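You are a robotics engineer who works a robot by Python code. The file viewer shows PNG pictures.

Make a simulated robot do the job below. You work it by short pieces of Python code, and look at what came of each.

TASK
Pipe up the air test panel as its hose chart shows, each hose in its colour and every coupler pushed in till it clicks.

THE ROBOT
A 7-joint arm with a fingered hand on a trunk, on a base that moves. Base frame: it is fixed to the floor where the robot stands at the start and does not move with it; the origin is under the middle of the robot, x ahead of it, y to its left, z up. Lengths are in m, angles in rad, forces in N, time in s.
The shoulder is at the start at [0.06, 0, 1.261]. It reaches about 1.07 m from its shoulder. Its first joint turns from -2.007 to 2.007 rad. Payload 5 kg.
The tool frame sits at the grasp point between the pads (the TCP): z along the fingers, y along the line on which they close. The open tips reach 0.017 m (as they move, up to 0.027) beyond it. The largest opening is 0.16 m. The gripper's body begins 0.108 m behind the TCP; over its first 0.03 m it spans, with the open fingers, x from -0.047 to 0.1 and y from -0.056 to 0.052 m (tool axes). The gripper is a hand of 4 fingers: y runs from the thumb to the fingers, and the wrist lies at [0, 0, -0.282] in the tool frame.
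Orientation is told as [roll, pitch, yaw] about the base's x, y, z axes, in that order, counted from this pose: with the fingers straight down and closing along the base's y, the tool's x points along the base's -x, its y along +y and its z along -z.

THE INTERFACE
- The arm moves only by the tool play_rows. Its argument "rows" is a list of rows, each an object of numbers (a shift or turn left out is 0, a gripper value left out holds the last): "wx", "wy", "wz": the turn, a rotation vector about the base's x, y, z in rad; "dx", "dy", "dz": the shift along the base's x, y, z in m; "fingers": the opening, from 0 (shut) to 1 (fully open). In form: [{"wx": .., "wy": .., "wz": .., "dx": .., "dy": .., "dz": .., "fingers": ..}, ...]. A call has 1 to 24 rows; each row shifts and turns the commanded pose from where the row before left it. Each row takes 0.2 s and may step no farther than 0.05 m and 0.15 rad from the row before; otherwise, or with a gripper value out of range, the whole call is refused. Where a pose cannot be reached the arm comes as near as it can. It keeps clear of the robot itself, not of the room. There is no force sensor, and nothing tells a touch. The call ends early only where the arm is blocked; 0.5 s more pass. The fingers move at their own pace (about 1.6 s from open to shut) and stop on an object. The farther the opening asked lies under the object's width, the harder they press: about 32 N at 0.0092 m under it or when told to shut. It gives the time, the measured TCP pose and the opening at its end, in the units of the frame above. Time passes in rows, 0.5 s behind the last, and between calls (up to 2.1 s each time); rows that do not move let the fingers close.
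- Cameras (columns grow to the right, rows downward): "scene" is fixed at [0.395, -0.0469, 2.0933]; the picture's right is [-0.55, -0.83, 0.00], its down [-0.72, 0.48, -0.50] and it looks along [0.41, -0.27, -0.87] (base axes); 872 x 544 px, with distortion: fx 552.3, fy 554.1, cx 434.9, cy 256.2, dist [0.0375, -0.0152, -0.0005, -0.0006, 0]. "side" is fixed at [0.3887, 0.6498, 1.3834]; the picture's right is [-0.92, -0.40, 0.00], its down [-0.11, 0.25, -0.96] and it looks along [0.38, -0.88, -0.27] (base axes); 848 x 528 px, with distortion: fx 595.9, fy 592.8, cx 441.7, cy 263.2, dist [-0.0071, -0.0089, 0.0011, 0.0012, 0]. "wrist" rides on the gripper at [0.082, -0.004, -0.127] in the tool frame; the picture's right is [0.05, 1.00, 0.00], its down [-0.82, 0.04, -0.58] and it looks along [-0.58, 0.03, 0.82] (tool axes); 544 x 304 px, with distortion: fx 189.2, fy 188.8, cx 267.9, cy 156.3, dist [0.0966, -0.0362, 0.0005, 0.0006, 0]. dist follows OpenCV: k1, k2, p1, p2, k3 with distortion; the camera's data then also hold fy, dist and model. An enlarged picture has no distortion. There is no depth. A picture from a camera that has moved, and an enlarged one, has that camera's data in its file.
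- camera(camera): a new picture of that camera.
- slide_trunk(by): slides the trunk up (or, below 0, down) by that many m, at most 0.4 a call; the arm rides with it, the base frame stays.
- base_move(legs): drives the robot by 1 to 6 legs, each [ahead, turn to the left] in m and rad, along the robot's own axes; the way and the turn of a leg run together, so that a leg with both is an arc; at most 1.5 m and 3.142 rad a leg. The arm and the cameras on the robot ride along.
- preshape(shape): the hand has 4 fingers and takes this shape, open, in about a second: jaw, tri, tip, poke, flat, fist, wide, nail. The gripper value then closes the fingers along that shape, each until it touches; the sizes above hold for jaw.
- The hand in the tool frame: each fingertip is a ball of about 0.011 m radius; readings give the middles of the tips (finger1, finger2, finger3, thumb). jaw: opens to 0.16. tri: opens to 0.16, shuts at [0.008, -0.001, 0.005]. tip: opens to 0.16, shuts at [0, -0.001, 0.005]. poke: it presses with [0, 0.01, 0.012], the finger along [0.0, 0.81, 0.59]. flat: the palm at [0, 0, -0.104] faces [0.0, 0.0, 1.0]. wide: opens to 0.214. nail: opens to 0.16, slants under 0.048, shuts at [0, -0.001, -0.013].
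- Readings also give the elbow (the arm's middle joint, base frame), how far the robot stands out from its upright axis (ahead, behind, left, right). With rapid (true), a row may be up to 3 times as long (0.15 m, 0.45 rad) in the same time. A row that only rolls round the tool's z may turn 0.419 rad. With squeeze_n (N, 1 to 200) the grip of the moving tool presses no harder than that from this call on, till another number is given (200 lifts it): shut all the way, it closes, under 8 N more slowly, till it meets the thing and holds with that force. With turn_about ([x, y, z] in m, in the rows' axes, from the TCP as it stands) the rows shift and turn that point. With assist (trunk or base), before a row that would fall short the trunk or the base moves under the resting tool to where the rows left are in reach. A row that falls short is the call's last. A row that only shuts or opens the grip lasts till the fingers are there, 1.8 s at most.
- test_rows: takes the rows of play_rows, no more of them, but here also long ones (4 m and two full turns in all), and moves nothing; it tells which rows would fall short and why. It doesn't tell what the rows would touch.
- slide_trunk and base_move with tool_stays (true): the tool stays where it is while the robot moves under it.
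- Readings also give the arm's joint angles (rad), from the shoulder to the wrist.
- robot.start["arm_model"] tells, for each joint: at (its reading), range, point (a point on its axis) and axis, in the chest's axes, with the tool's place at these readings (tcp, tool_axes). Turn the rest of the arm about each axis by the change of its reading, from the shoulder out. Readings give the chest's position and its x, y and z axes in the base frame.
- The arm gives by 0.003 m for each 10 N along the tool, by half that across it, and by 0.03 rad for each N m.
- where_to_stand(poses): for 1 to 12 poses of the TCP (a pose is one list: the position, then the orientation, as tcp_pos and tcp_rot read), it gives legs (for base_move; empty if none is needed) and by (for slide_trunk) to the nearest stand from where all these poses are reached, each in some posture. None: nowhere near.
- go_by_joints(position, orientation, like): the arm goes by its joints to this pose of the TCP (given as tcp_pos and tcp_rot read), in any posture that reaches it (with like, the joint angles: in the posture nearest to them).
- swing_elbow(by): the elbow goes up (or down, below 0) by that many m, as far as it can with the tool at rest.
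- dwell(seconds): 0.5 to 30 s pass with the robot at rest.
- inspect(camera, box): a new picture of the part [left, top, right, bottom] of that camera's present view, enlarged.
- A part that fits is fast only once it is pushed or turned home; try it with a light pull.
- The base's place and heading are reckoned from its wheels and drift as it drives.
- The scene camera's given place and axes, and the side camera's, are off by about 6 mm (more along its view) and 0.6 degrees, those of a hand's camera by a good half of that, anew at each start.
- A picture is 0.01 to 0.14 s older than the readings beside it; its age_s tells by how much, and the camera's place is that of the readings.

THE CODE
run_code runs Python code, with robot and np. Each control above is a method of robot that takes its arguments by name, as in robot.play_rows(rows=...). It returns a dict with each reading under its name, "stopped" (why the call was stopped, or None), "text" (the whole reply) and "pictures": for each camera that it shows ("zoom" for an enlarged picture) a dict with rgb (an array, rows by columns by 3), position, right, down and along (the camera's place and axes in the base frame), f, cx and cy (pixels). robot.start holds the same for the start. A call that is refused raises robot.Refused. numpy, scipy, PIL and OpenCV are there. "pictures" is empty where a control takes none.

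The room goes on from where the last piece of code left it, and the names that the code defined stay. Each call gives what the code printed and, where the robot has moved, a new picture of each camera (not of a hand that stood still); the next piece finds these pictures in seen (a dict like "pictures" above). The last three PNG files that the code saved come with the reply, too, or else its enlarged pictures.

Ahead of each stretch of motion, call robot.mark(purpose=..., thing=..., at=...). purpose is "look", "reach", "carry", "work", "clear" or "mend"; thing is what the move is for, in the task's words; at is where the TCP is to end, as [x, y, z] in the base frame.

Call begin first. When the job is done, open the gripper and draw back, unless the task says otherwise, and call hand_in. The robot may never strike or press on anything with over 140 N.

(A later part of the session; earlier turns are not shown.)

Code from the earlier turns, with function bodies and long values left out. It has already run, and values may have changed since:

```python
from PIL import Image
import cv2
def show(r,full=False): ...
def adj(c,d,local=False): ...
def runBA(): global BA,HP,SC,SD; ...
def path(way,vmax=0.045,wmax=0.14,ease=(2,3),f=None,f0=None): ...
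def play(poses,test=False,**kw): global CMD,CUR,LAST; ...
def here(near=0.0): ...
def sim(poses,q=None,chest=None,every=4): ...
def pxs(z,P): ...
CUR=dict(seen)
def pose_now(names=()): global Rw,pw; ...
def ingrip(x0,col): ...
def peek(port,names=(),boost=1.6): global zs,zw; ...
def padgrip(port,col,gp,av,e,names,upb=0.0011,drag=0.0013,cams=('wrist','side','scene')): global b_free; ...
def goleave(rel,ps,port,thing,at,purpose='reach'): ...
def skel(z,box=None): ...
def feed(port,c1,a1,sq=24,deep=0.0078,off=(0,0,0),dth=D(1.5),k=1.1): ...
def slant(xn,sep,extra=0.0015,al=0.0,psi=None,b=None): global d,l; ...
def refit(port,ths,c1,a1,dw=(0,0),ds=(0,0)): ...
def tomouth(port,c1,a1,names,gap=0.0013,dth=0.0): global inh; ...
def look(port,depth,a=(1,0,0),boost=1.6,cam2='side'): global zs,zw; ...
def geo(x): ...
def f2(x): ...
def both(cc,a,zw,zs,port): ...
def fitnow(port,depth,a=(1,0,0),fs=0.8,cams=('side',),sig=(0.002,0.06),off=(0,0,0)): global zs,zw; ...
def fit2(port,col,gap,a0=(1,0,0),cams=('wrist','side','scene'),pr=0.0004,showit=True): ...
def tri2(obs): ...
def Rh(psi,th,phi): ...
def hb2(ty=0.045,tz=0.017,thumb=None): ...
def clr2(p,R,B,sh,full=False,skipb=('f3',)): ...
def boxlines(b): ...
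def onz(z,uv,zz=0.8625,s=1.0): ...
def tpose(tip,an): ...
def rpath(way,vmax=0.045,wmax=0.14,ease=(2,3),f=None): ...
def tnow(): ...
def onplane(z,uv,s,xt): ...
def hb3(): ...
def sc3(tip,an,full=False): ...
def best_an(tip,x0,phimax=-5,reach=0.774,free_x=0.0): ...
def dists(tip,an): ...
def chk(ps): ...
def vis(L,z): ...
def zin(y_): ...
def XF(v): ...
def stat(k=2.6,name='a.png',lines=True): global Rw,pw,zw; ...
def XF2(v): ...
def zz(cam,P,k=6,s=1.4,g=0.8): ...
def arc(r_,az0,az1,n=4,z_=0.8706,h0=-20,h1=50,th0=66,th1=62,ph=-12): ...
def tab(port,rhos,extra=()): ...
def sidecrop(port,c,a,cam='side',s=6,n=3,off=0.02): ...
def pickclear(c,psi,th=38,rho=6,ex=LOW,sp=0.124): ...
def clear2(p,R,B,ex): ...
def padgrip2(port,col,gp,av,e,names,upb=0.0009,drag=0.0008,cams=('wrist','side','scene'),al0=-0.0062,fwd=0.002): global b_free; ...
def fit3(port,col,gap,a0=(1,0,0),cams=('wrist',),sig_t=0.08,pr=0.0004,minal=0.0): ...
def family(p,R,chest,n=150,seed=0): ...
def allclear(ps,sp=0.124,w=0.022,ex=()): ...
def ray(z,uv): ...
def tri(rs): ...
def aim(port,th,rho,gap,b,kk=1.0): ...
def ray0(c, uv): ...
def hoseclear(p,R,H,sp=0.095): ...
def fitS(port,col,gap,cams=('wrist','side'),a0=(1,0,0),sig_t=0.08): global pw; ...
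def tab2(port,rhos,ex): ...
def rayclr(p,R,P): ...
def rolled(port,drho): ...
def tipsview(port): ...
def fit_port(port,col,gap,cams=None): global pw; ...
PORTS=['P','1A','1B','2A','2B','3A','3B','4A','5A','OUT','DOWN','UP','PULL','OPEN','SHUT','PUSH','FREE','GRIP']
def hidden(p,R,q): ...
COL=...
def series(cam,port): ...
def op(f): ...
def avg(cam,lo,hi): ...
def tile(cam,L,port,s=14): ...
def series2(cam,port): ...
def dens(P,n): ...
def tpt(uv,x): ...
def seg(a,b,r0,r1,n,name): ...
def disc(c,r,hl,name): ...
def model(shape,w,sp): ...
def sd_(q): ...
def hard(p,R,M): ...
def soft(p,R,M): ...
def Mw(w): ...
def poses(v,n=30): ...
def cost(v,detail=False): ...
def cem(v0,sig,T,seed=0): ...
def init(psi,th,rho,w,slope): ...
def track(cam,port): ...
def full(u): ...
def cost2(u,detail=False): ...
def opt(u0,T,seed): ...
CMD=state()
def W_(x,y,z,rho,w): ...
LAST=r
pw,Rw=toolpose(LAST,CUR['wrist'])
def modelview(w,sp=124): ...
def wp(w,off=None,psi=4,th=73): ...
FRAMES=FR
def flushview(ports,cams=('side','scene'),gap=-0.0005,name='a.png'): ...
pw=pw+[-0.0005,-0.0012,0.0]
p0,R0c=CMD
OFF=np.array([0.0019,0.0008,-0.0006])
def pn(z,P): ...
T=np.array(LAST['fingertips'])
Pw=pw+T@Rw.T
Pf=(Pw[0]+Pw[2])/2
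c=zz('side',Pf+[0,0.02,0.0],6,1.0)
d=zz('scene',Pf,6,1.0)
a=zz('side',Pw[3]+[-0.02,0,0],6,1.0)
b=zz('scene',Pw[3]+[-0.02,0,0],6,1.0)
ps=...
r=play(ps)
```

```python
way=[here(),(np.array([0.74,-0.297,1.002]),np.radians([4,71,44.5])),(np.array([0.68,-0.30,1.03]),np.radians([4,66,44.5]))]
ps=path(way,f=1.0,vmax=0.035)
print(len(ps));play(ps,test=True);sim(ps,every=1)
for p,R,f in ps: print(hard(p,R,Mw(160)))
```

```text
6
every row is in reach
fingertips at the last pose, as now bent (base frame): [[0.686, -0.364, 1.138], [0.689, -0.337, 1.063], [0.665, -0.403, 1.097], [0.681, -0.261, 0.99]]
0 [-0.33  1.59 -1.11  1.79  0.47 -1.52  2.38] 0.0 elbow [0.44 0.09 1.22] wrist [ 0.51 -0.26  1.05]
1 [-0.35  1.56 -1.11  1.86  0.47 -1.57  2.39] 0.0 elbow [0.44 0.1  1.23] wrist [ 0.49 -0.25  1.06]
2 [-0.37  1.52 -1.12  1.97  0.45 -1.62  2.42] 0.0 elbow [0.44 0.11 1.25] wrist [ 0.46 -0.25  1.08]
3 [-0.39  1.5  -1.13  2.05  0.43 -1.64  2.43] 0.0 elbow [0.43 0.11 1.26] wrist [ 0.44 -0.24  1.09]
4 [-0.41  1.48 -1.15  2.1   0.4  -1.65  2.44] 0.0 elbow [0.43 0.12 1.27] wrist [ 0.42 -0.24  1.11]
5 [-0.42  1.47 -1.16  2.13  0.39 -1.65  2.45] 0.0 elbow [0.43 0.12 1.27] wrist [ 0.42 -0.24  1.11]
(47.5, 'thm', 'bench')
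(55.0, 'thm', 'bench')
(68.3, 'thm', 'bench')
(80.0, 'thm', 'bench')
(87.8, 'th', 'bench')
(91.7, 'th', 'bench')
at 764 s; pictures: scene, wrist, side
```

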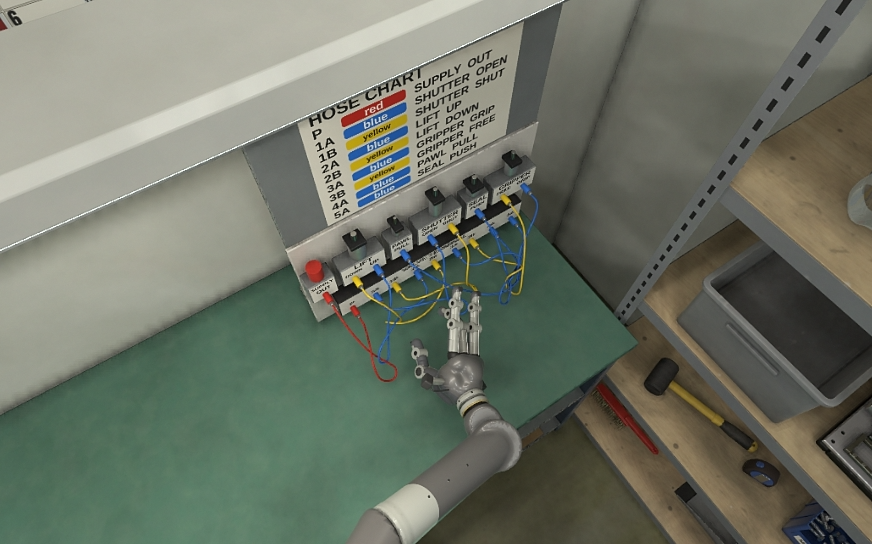

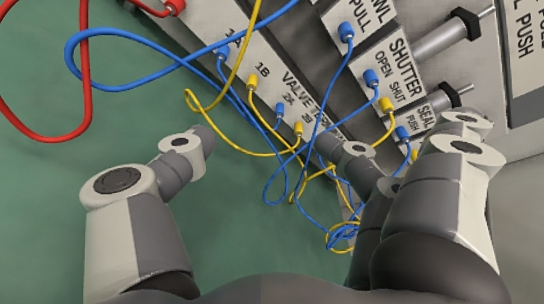

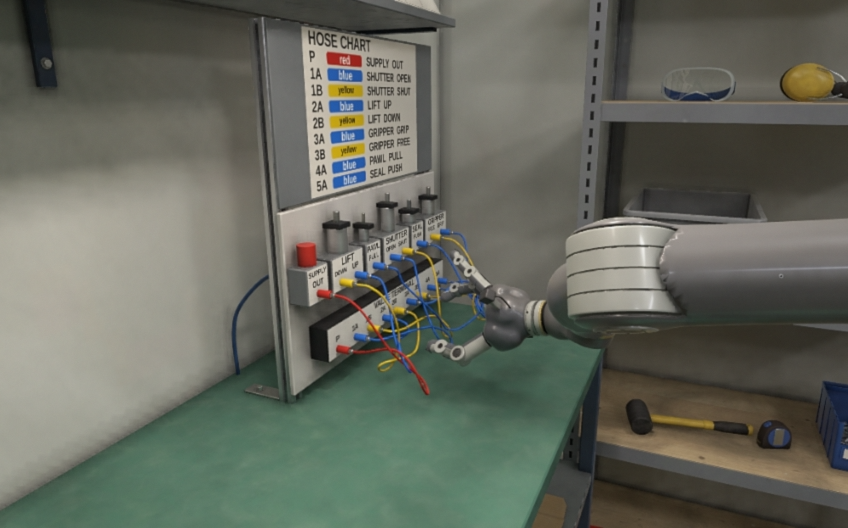

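```python
robot.mark(purpose='clear',thing='air test panel',at=[0.68,-0.30,1.03])
ps=[(p,R,f) for (p,R,_),f in zip(ps,[None,None,0.65,0.8,0.92,1.0])]
r=play(ps);show(r)
pose_now(())
import io,contextlib
FIN={};tiles=[]
for n in PORTS:
    with contextlib.redirect_stdout(io.StringIO()) as so: g_,a_,e_=fit3(n,COL[n],-0.0005,(1,0,0),('side','scene'),sig_t=0.03)
    FIN[n]=g_;s_=so.getvalue();print(n,COL[n],s_.split('inplane')[0],s_[s_.rfind('['):].strip())
    im=cv2.resize(np.array(Image.open('a.png')),None,fx=0.42,fy=0.42,interpolation=cv2.INTER_AREA);cv2.putText(im,n,(5,25),0,0.9,(255,0,255),2);tiles.append(im)
tiles+= [np.zeros_like(tiles[0])]*2
Image.fromarray(np.vstack([np.hstack(tiles[i:i+4]) for i in range(0,20,4)])).save('a.png')
```

```text
t 765.5 stop None tcp [ 0.6804 -0.2993  1.0297] rot [ 1.176  0.708 -2.066] w 0.1496
 tips [[0.0301, 0.1248, -0.0151], [0.0003, 0.0897, 0.0062], [-0.0304, 0.1221, -0.0123], [-0.0004, -0.0885, 0.0047]]
 q [-0.41, 1.471, -1.154, 2.124, 0.394, -1.649, 2.447] elbow [0.4308, 0.117, 1.273] chest [0.0031, -0.0006, 1.2513]
cmd-meas [-0.4986 -0.4417  0.2067]
P R gap -0.6 yaw 0.4 pitch 0.9  [197, 144]
1A B gap -0.6 yaw 1.1 pitch 0.1  [189, 106]
1B Y gap -0.4 yaw 1.7 pitch 2.7  [131, 132]
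2A B gap -0.2 yaw -0.3 pitch 0.9  [136, 125]
2B Y gap -0.4 yaw -0.3 pitch 0.3  [143, 130]
3A B gap -0.5 yaw 0.8 pitch -0.2  [162, 129]
3B Y gap -0.5 yaw 0.5 pitch 0.3  [73, 126]
4A B gap -0.3 yaw 0.4 pitch -0.0  [128, 118]
5A B gap -0.2 yaw -0.3 pitch 0.5  [140, 125]
OUT R gap -0.6 yaw 0.5 pitch -0.3  [210, 159]
DOWN Y gap -0.4 yaw 1.0 pitch 1.2  [198, 155]
UP B gap -0.4 yaw 0.3 pitch 0.4  [192, 152]
PULL B gap -0.5 yaw -0.5 pitch 0.7  [181, 151]
OPEN B gap -0.5 yaw -0.2 pitch 1.2  [173, 145]
SHUT Y gap -0.1 yaw -1.0 pitch 0.7  [156, 145]
PUSH B gap -0.4 yaw 0.4 pitch 1.2  [156, 139]
FREE Y gap -0.2 yaw 0.4 pitch 1.1  [133, 136]
GRIP B gap -0.4 yaw 0.1 pitch 0.8  [146, 132]
at 766 s; pictures: scene, wrist, side, a.png
```

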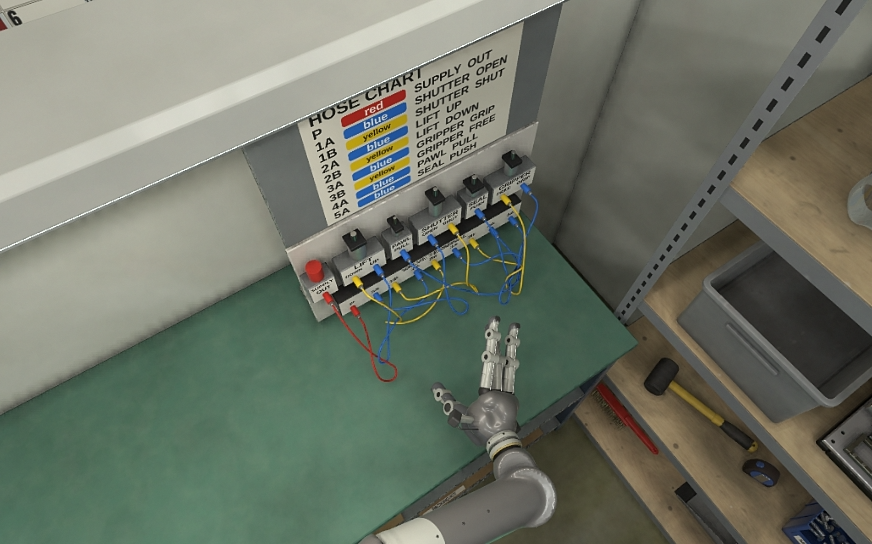

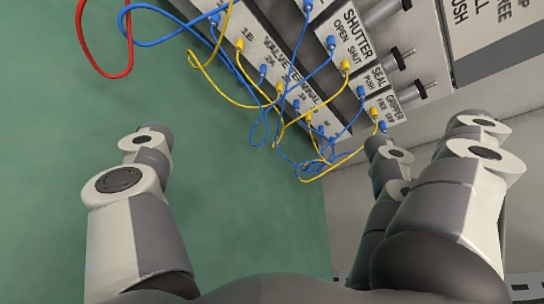

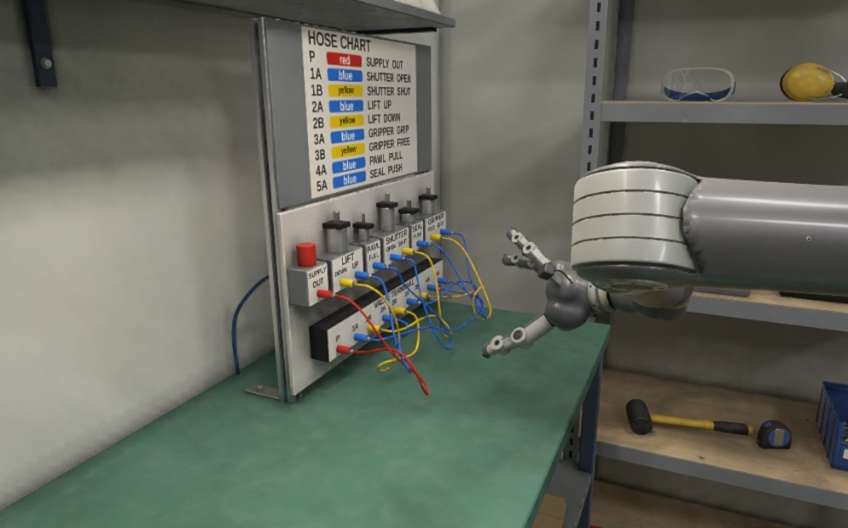

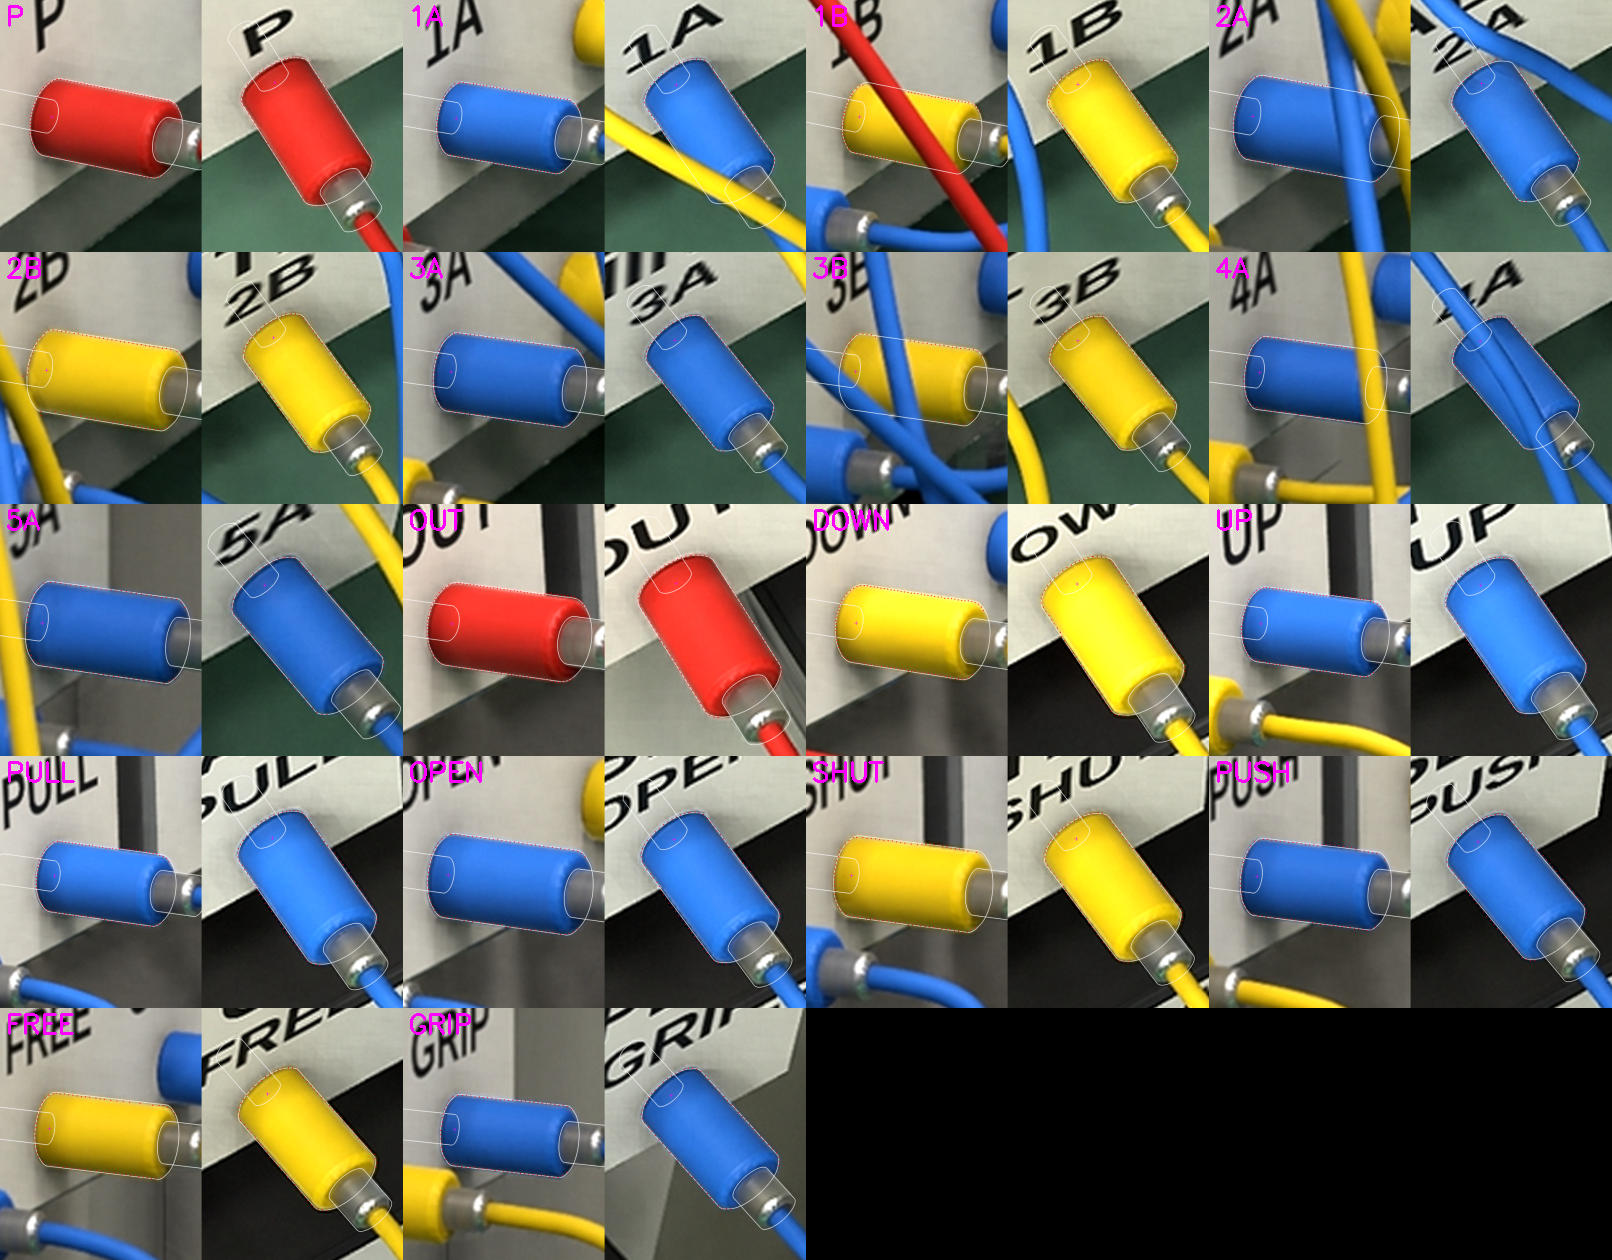

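```python
flushview(['1A','1B','2B'])
import glob
fs=sorted(glob.glob('pics/*'));print(len(fs),fs[:3],fs[-5:])
print({k:(len(v),v[0][0],v[-1][0]) for k,v in FRAMES.items()})
im=Image.open(fs[-1]);print(im.info)
```

```text
6580 ['pics/000_scene.json', 'pics/000_scene.png', 'pics/000_side.json'] ['pics/997_zoom.png', 'pics/998_zoom.json', 'pics/998_zoom.png', 'pics/999_zoom.json', 'pics/999_zoom.png']
{'side': (505, 255, 2789), 'scene': (504, 255, 2696)}
{}
at 766 s; pictures: a.png
```

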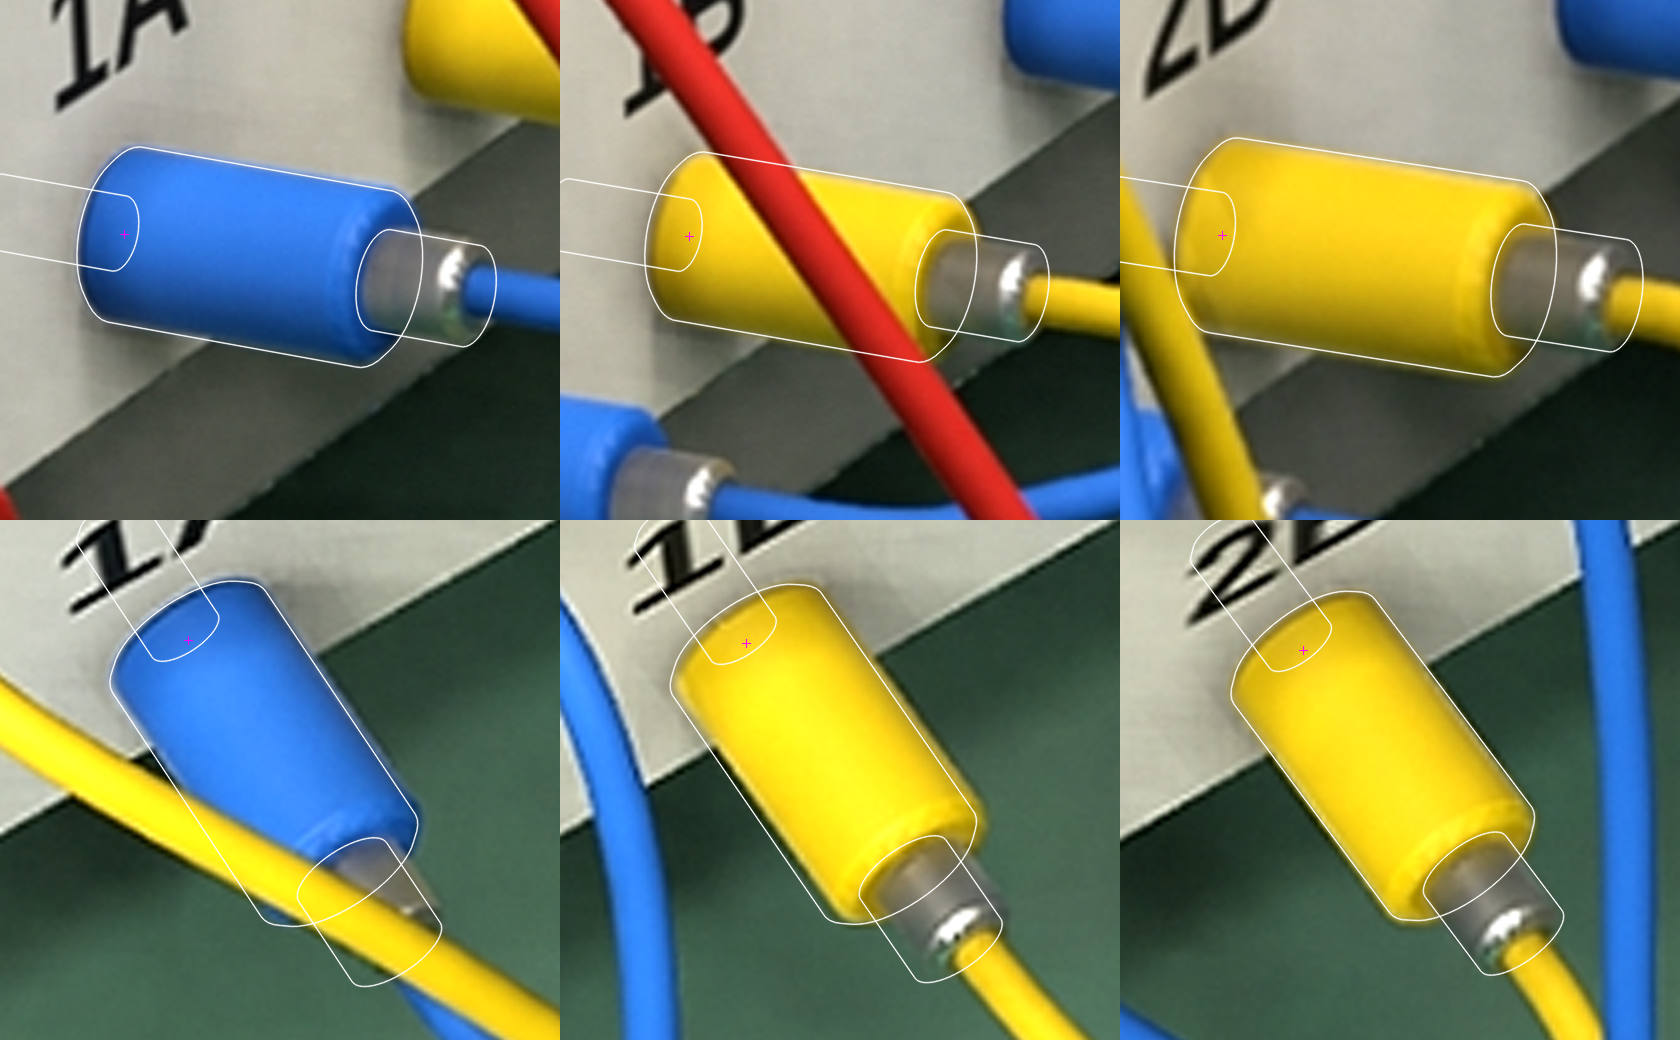

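```python
import json,re
js=sorted(glob.glob('pics/*_zoom.json'),key=lambda s:int(re.findall(r'(\d+)_',s)[0]))
print(json.load(open(js[-1])))
ZL=[]
for j in js:
    d=json.load(open(j));i=int(re.findall(r'(\d+)_',j)[0])
    p=np.array(d['position'])
    cam='side' if np.linalg.norm(p-[0.3887,0.6498,1.3834])<0.01 else 'scene' if np.linalg.norm(p-[0.395,-0.0469,2.0933])<0.01 else None
    if cam: ZL.append((i,cam,j,d))
print(len(ZL))
```

```text
{'position': [0.395, -0.047, 2.0933], 'right': [-0.5525, -0.8335, 0.0], 'down': [-0.7233, 0.4794, -0.4971], 'along': [0.4143, -0.2746, -0.8677], 'f': 3316.6, 'cx': 430.1, 'cy': 221.7, 'age_s': 0.065}
887
at 766 s; pictures: none, as the robot has not moved
```

```python
def zcam(cam,d):
    c={k:(np.array(v,float) if isinstance(v,list) else v) for k,v in d.items()}
    return adj(c,BA['sc' if cam=='scene' else 'sd'])
def patch(c,im,P,half=0.009,res=0.0001):
    u=pxs(c,P)[0];k=c['f']/((P-c['position'])@c['along']);n=int(half/res)
    g=np.arange(-n,n+1)*res*k;X,Y=np.meshgrid(u[0]+g,u[1]+g)
    if X.min()<0 or Y.min()<0 or X.max()>im.shape[1]-1 or Y.max()>im.shape[0]-1: return None
    return cv2.remap(im,X.astype(np.float32),Y.astype(np.float32),cv2.INTER_CUBIC)
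PCH={(n,cam):[] for n in PORTS for cam in('side','scene')}
for i,cam,j,d in ZL:
    if d['f']<2400: continue
    c=zcam(cam,d);im=None
    for n in PORTS:
        P=HP[n]+[-0.028,0,0];u=pxs(c,P)[0]
        if 30<u[0]<820 and 30<u[1]<500:
            if im is None: im=np.array(Image.open(j.replace('.json','.png')).convert('RGB'))
            q_=patch(c,im,P)
            if q_ is not None: PCH[n,cam].append((i,q_))
def shifts(n,cam,ref=None,thr=0.93):
    L=PCH[n,cam];ref=L[-1][1] if ref is None else ref;t=ref[35:-35,35:-35];out=[]
    for i,q_ in L:
        m=cv2.matchTemplate(q_.astype(np.float32),t.astype(np.float32),cv2.TM_CCOEFF_NORMED);y,x=np.unravel_index(m.argmax(),m.shape)
        if m.max()>thr and 0<x<70 and 0<y<70:
            fx=(m[y,x-1]-m[y,x+1])/(2*(m[y,x-1]-2*m[y,x]+m[y,x+1]));fy=(m[y-1,x]-m[y+1,x])/(2*(m[y-1,x]-2*m[y,x]+m[y+1,x]))
            out.append((i,(x+fx-35)*0.1,(y+fy-35)*0.1,m.max()))
    return np.array(out)
try:
    import matplotlib;matplotlib.use('Agg');import matplotlib.pyplot as plt;print('mpl')
except Exception as e_: print(e_)
SH={(n,cam):shifts(n,cam) for n in PORTS for cam in('side','scene')}
W_,H_=800,150;tiles=[]
for n in PORTS:
    row=[]
    for cam in('side','scene'):
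        im=np.full((H_,W_,3),255,np.uint8)
        for v in(-1,-.5,0,.5,1): cv2.line(im,(0,int(H_/2+v*50)),(W_,int(H_/2+v*50)),(200,200,200) if v else (120,120,120),1)
        for t_ in range(500,3200,500): cv2.line(im,(int(t_/4),0),(int(t_/4),H_),(225,225,225),1)
        for i,x,y,m in SH[n,cam]:
            cv2.circle(im,(int(i/4),int(H_/2+x*50)),2,(255,0,0),-1);cv2.circle(im,(int(i/4),int(H_/2+y*50)),2,(0,0,255),-1)
        cv2.putText(im,n+' '+cam,(5,20),0,0.6,(0,0,0),2);cv2.rectangle(im,(0,0),(W_-1,H_-1),(0,0,0),1);row.append(im)
    tiles.append(np.hstack(row))
Image.fromarray(np.vstack(tiles[:9])).save('a.png');Image.fromarray(np.vstack(tiles[9:])).save('b.png')
```

```text
No module named 'matplotlib'
at 766 s; pictures: a.png, b.png
```

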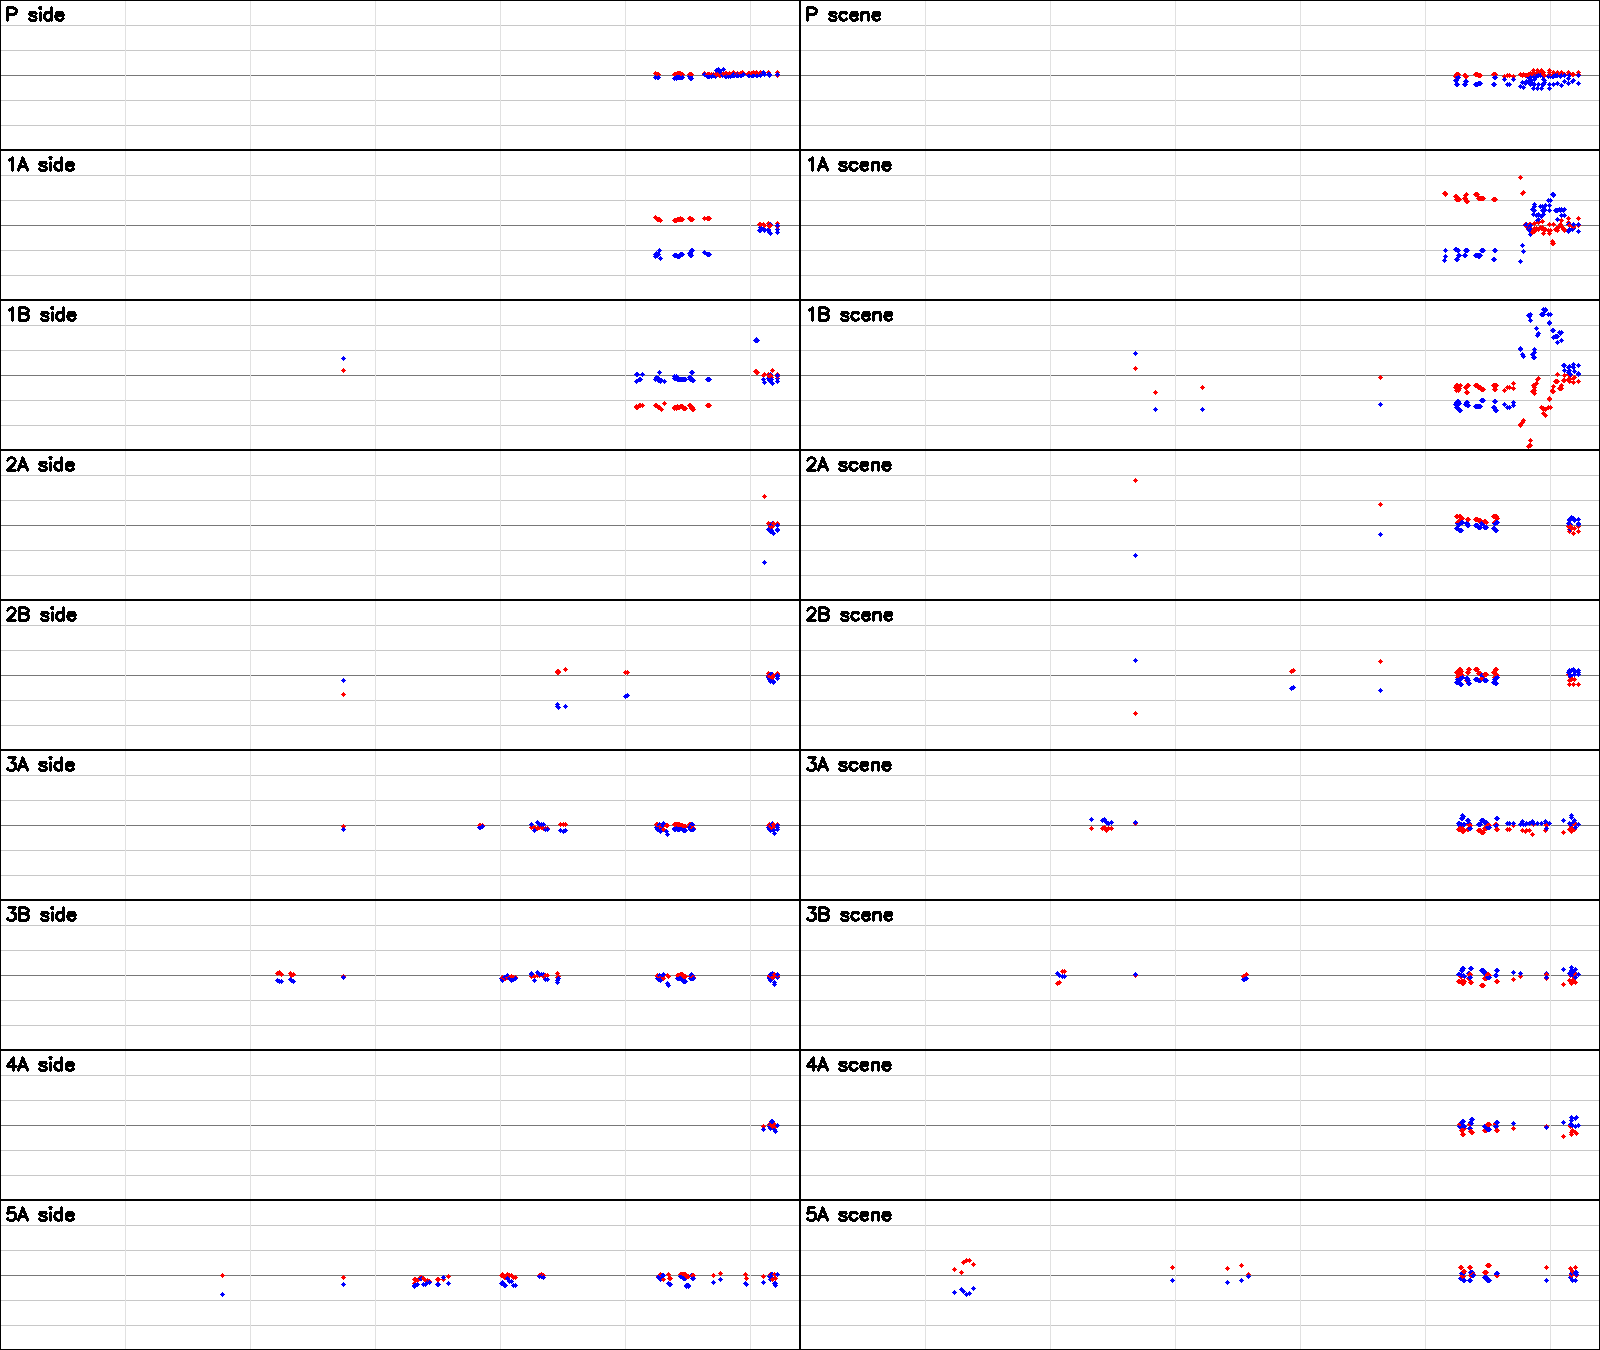

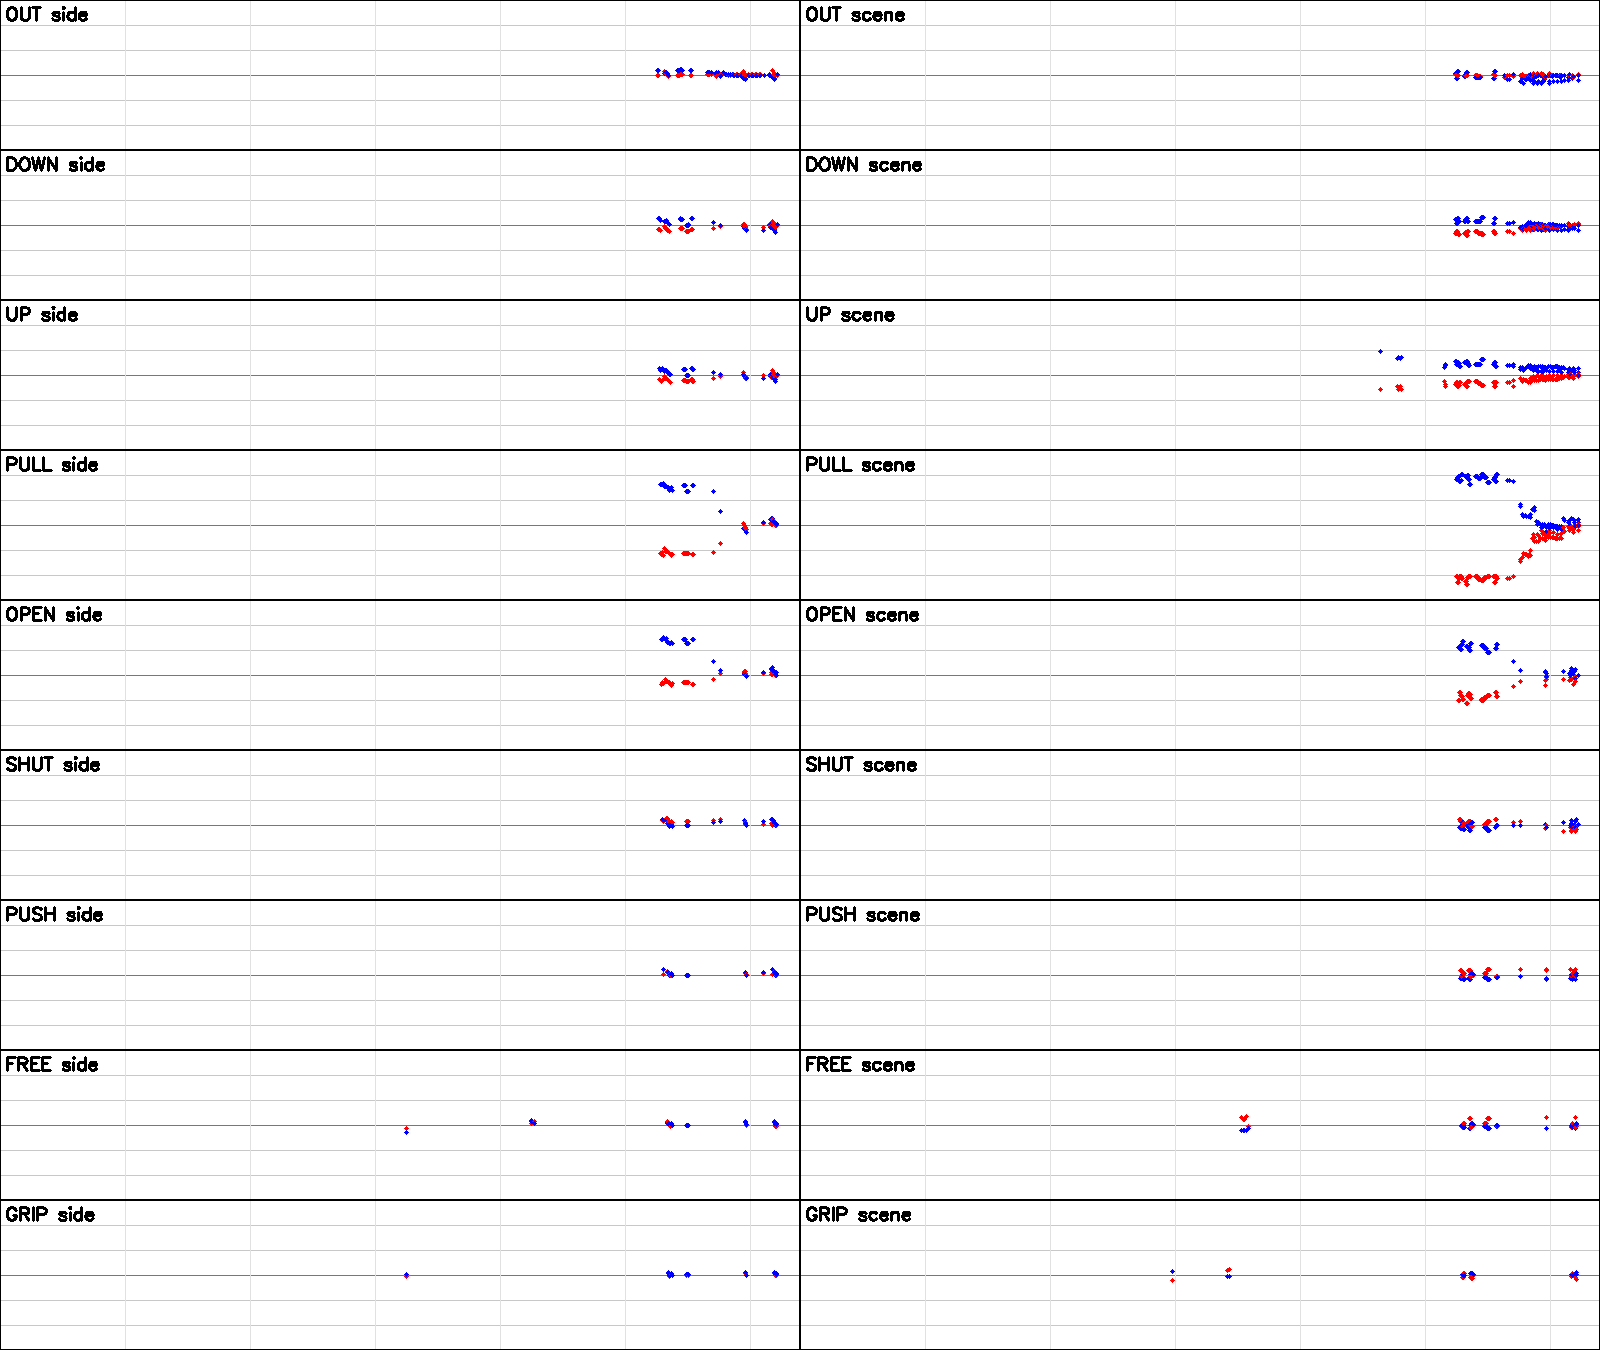

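```python
a=robot.inspect(camera='scene',box=[280,170,560,400])['pictures']['zoom']['rgb']
b=robot.inspect(camera='side',box=[280,190,520,410])['pictures']['zoom']['rgb']
c=robot.inspect(camera='side',box=[270,15,470,205])['pictures']['zoom']['rgb']
for n_,im in(('a',a),('b',b),('c',c)): Image.fromarray(cv2.resize(im,None,fx=1.8,fy=1.8,interpolation=cv2.INTER_CUBIC)).save(n_+'.png')
```

```text
at 766 s; pictures: a.png, b.png, c.png
```

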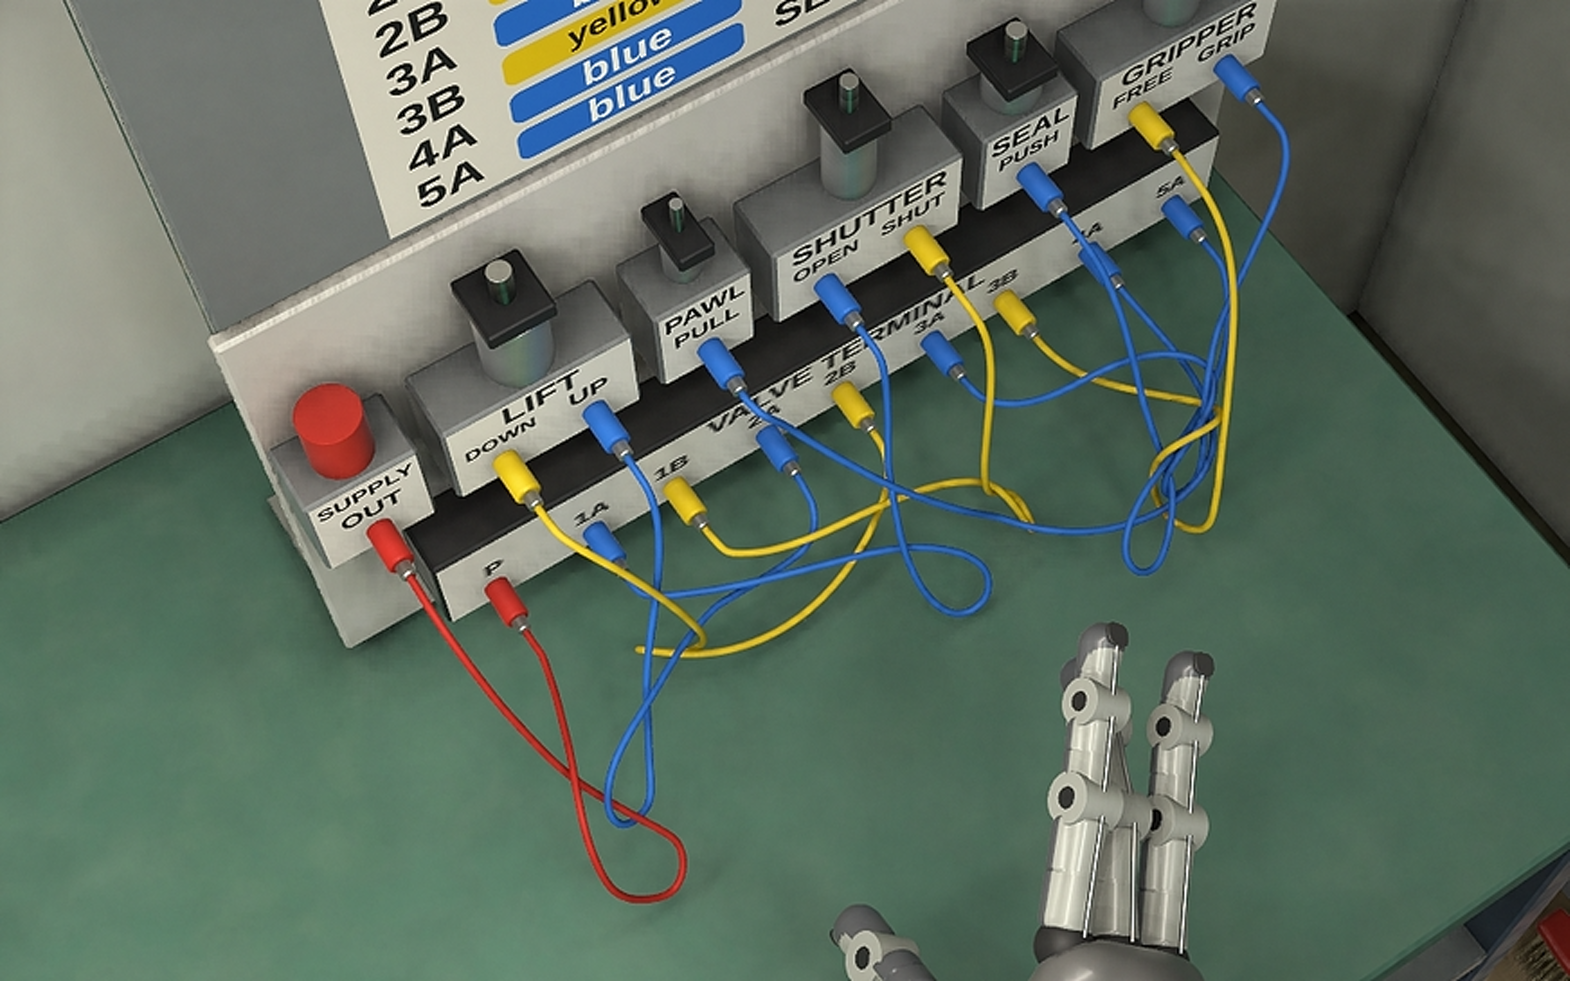

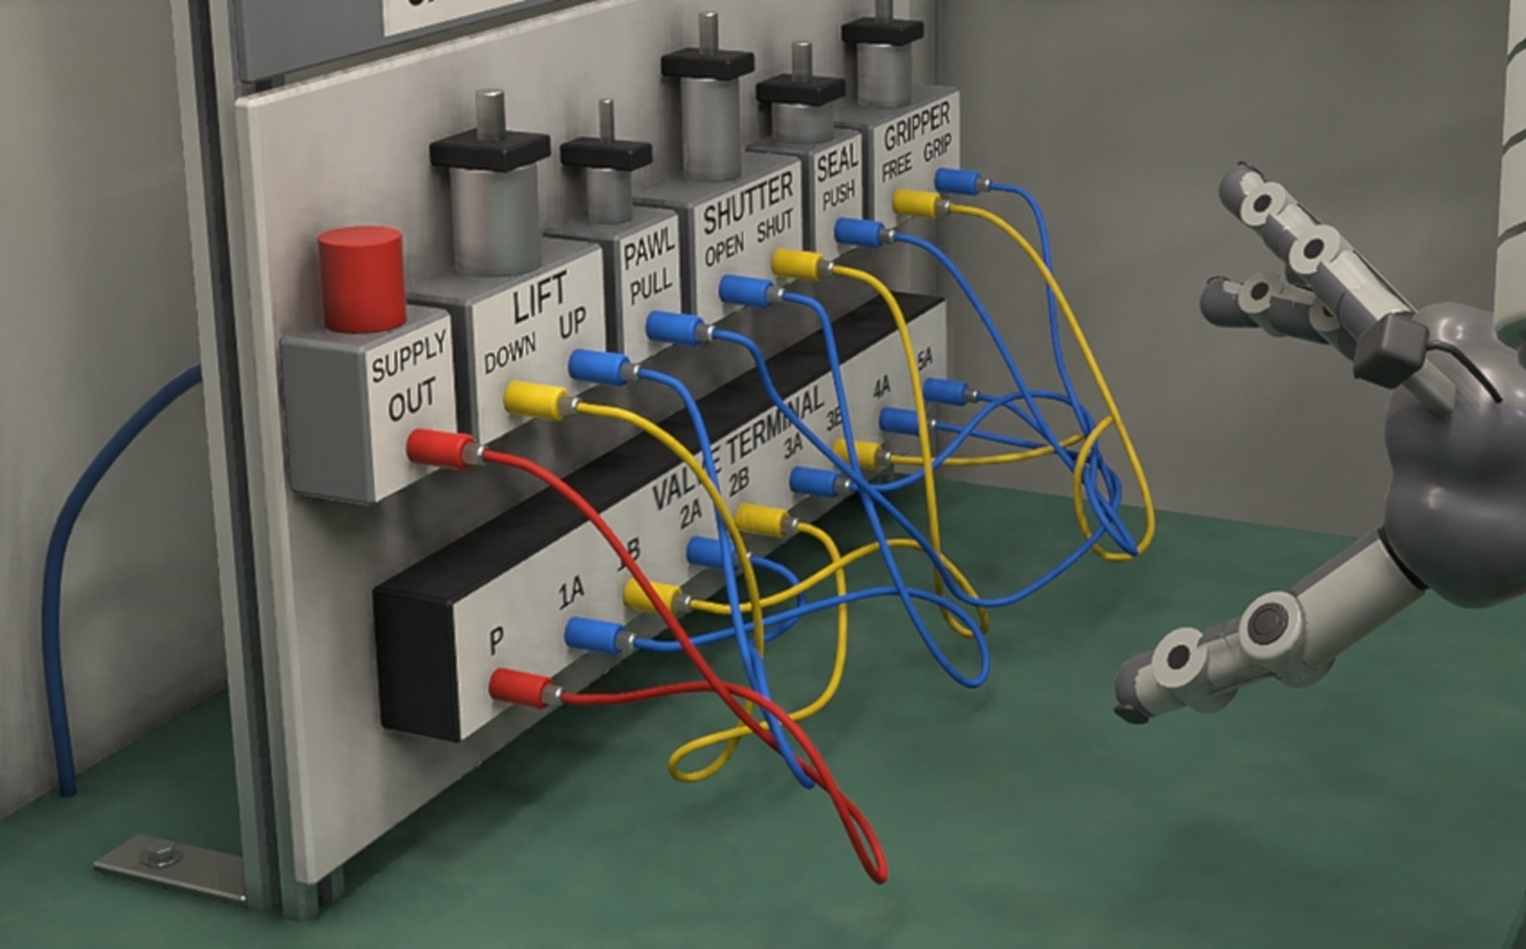

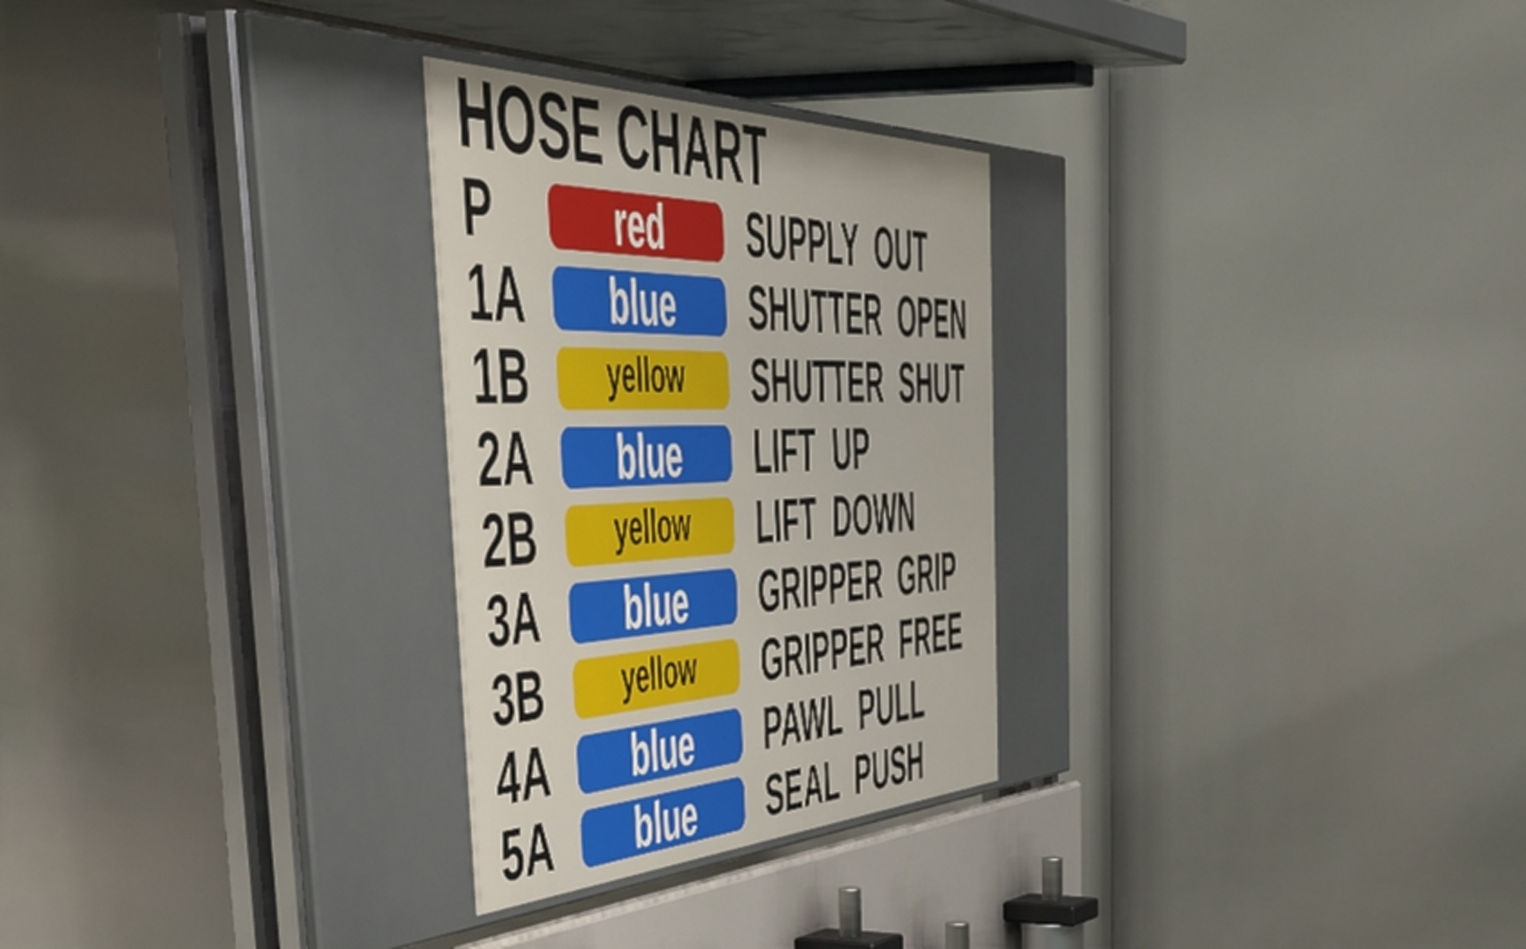

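Request:
hand_in()

```text
Handed in.
```

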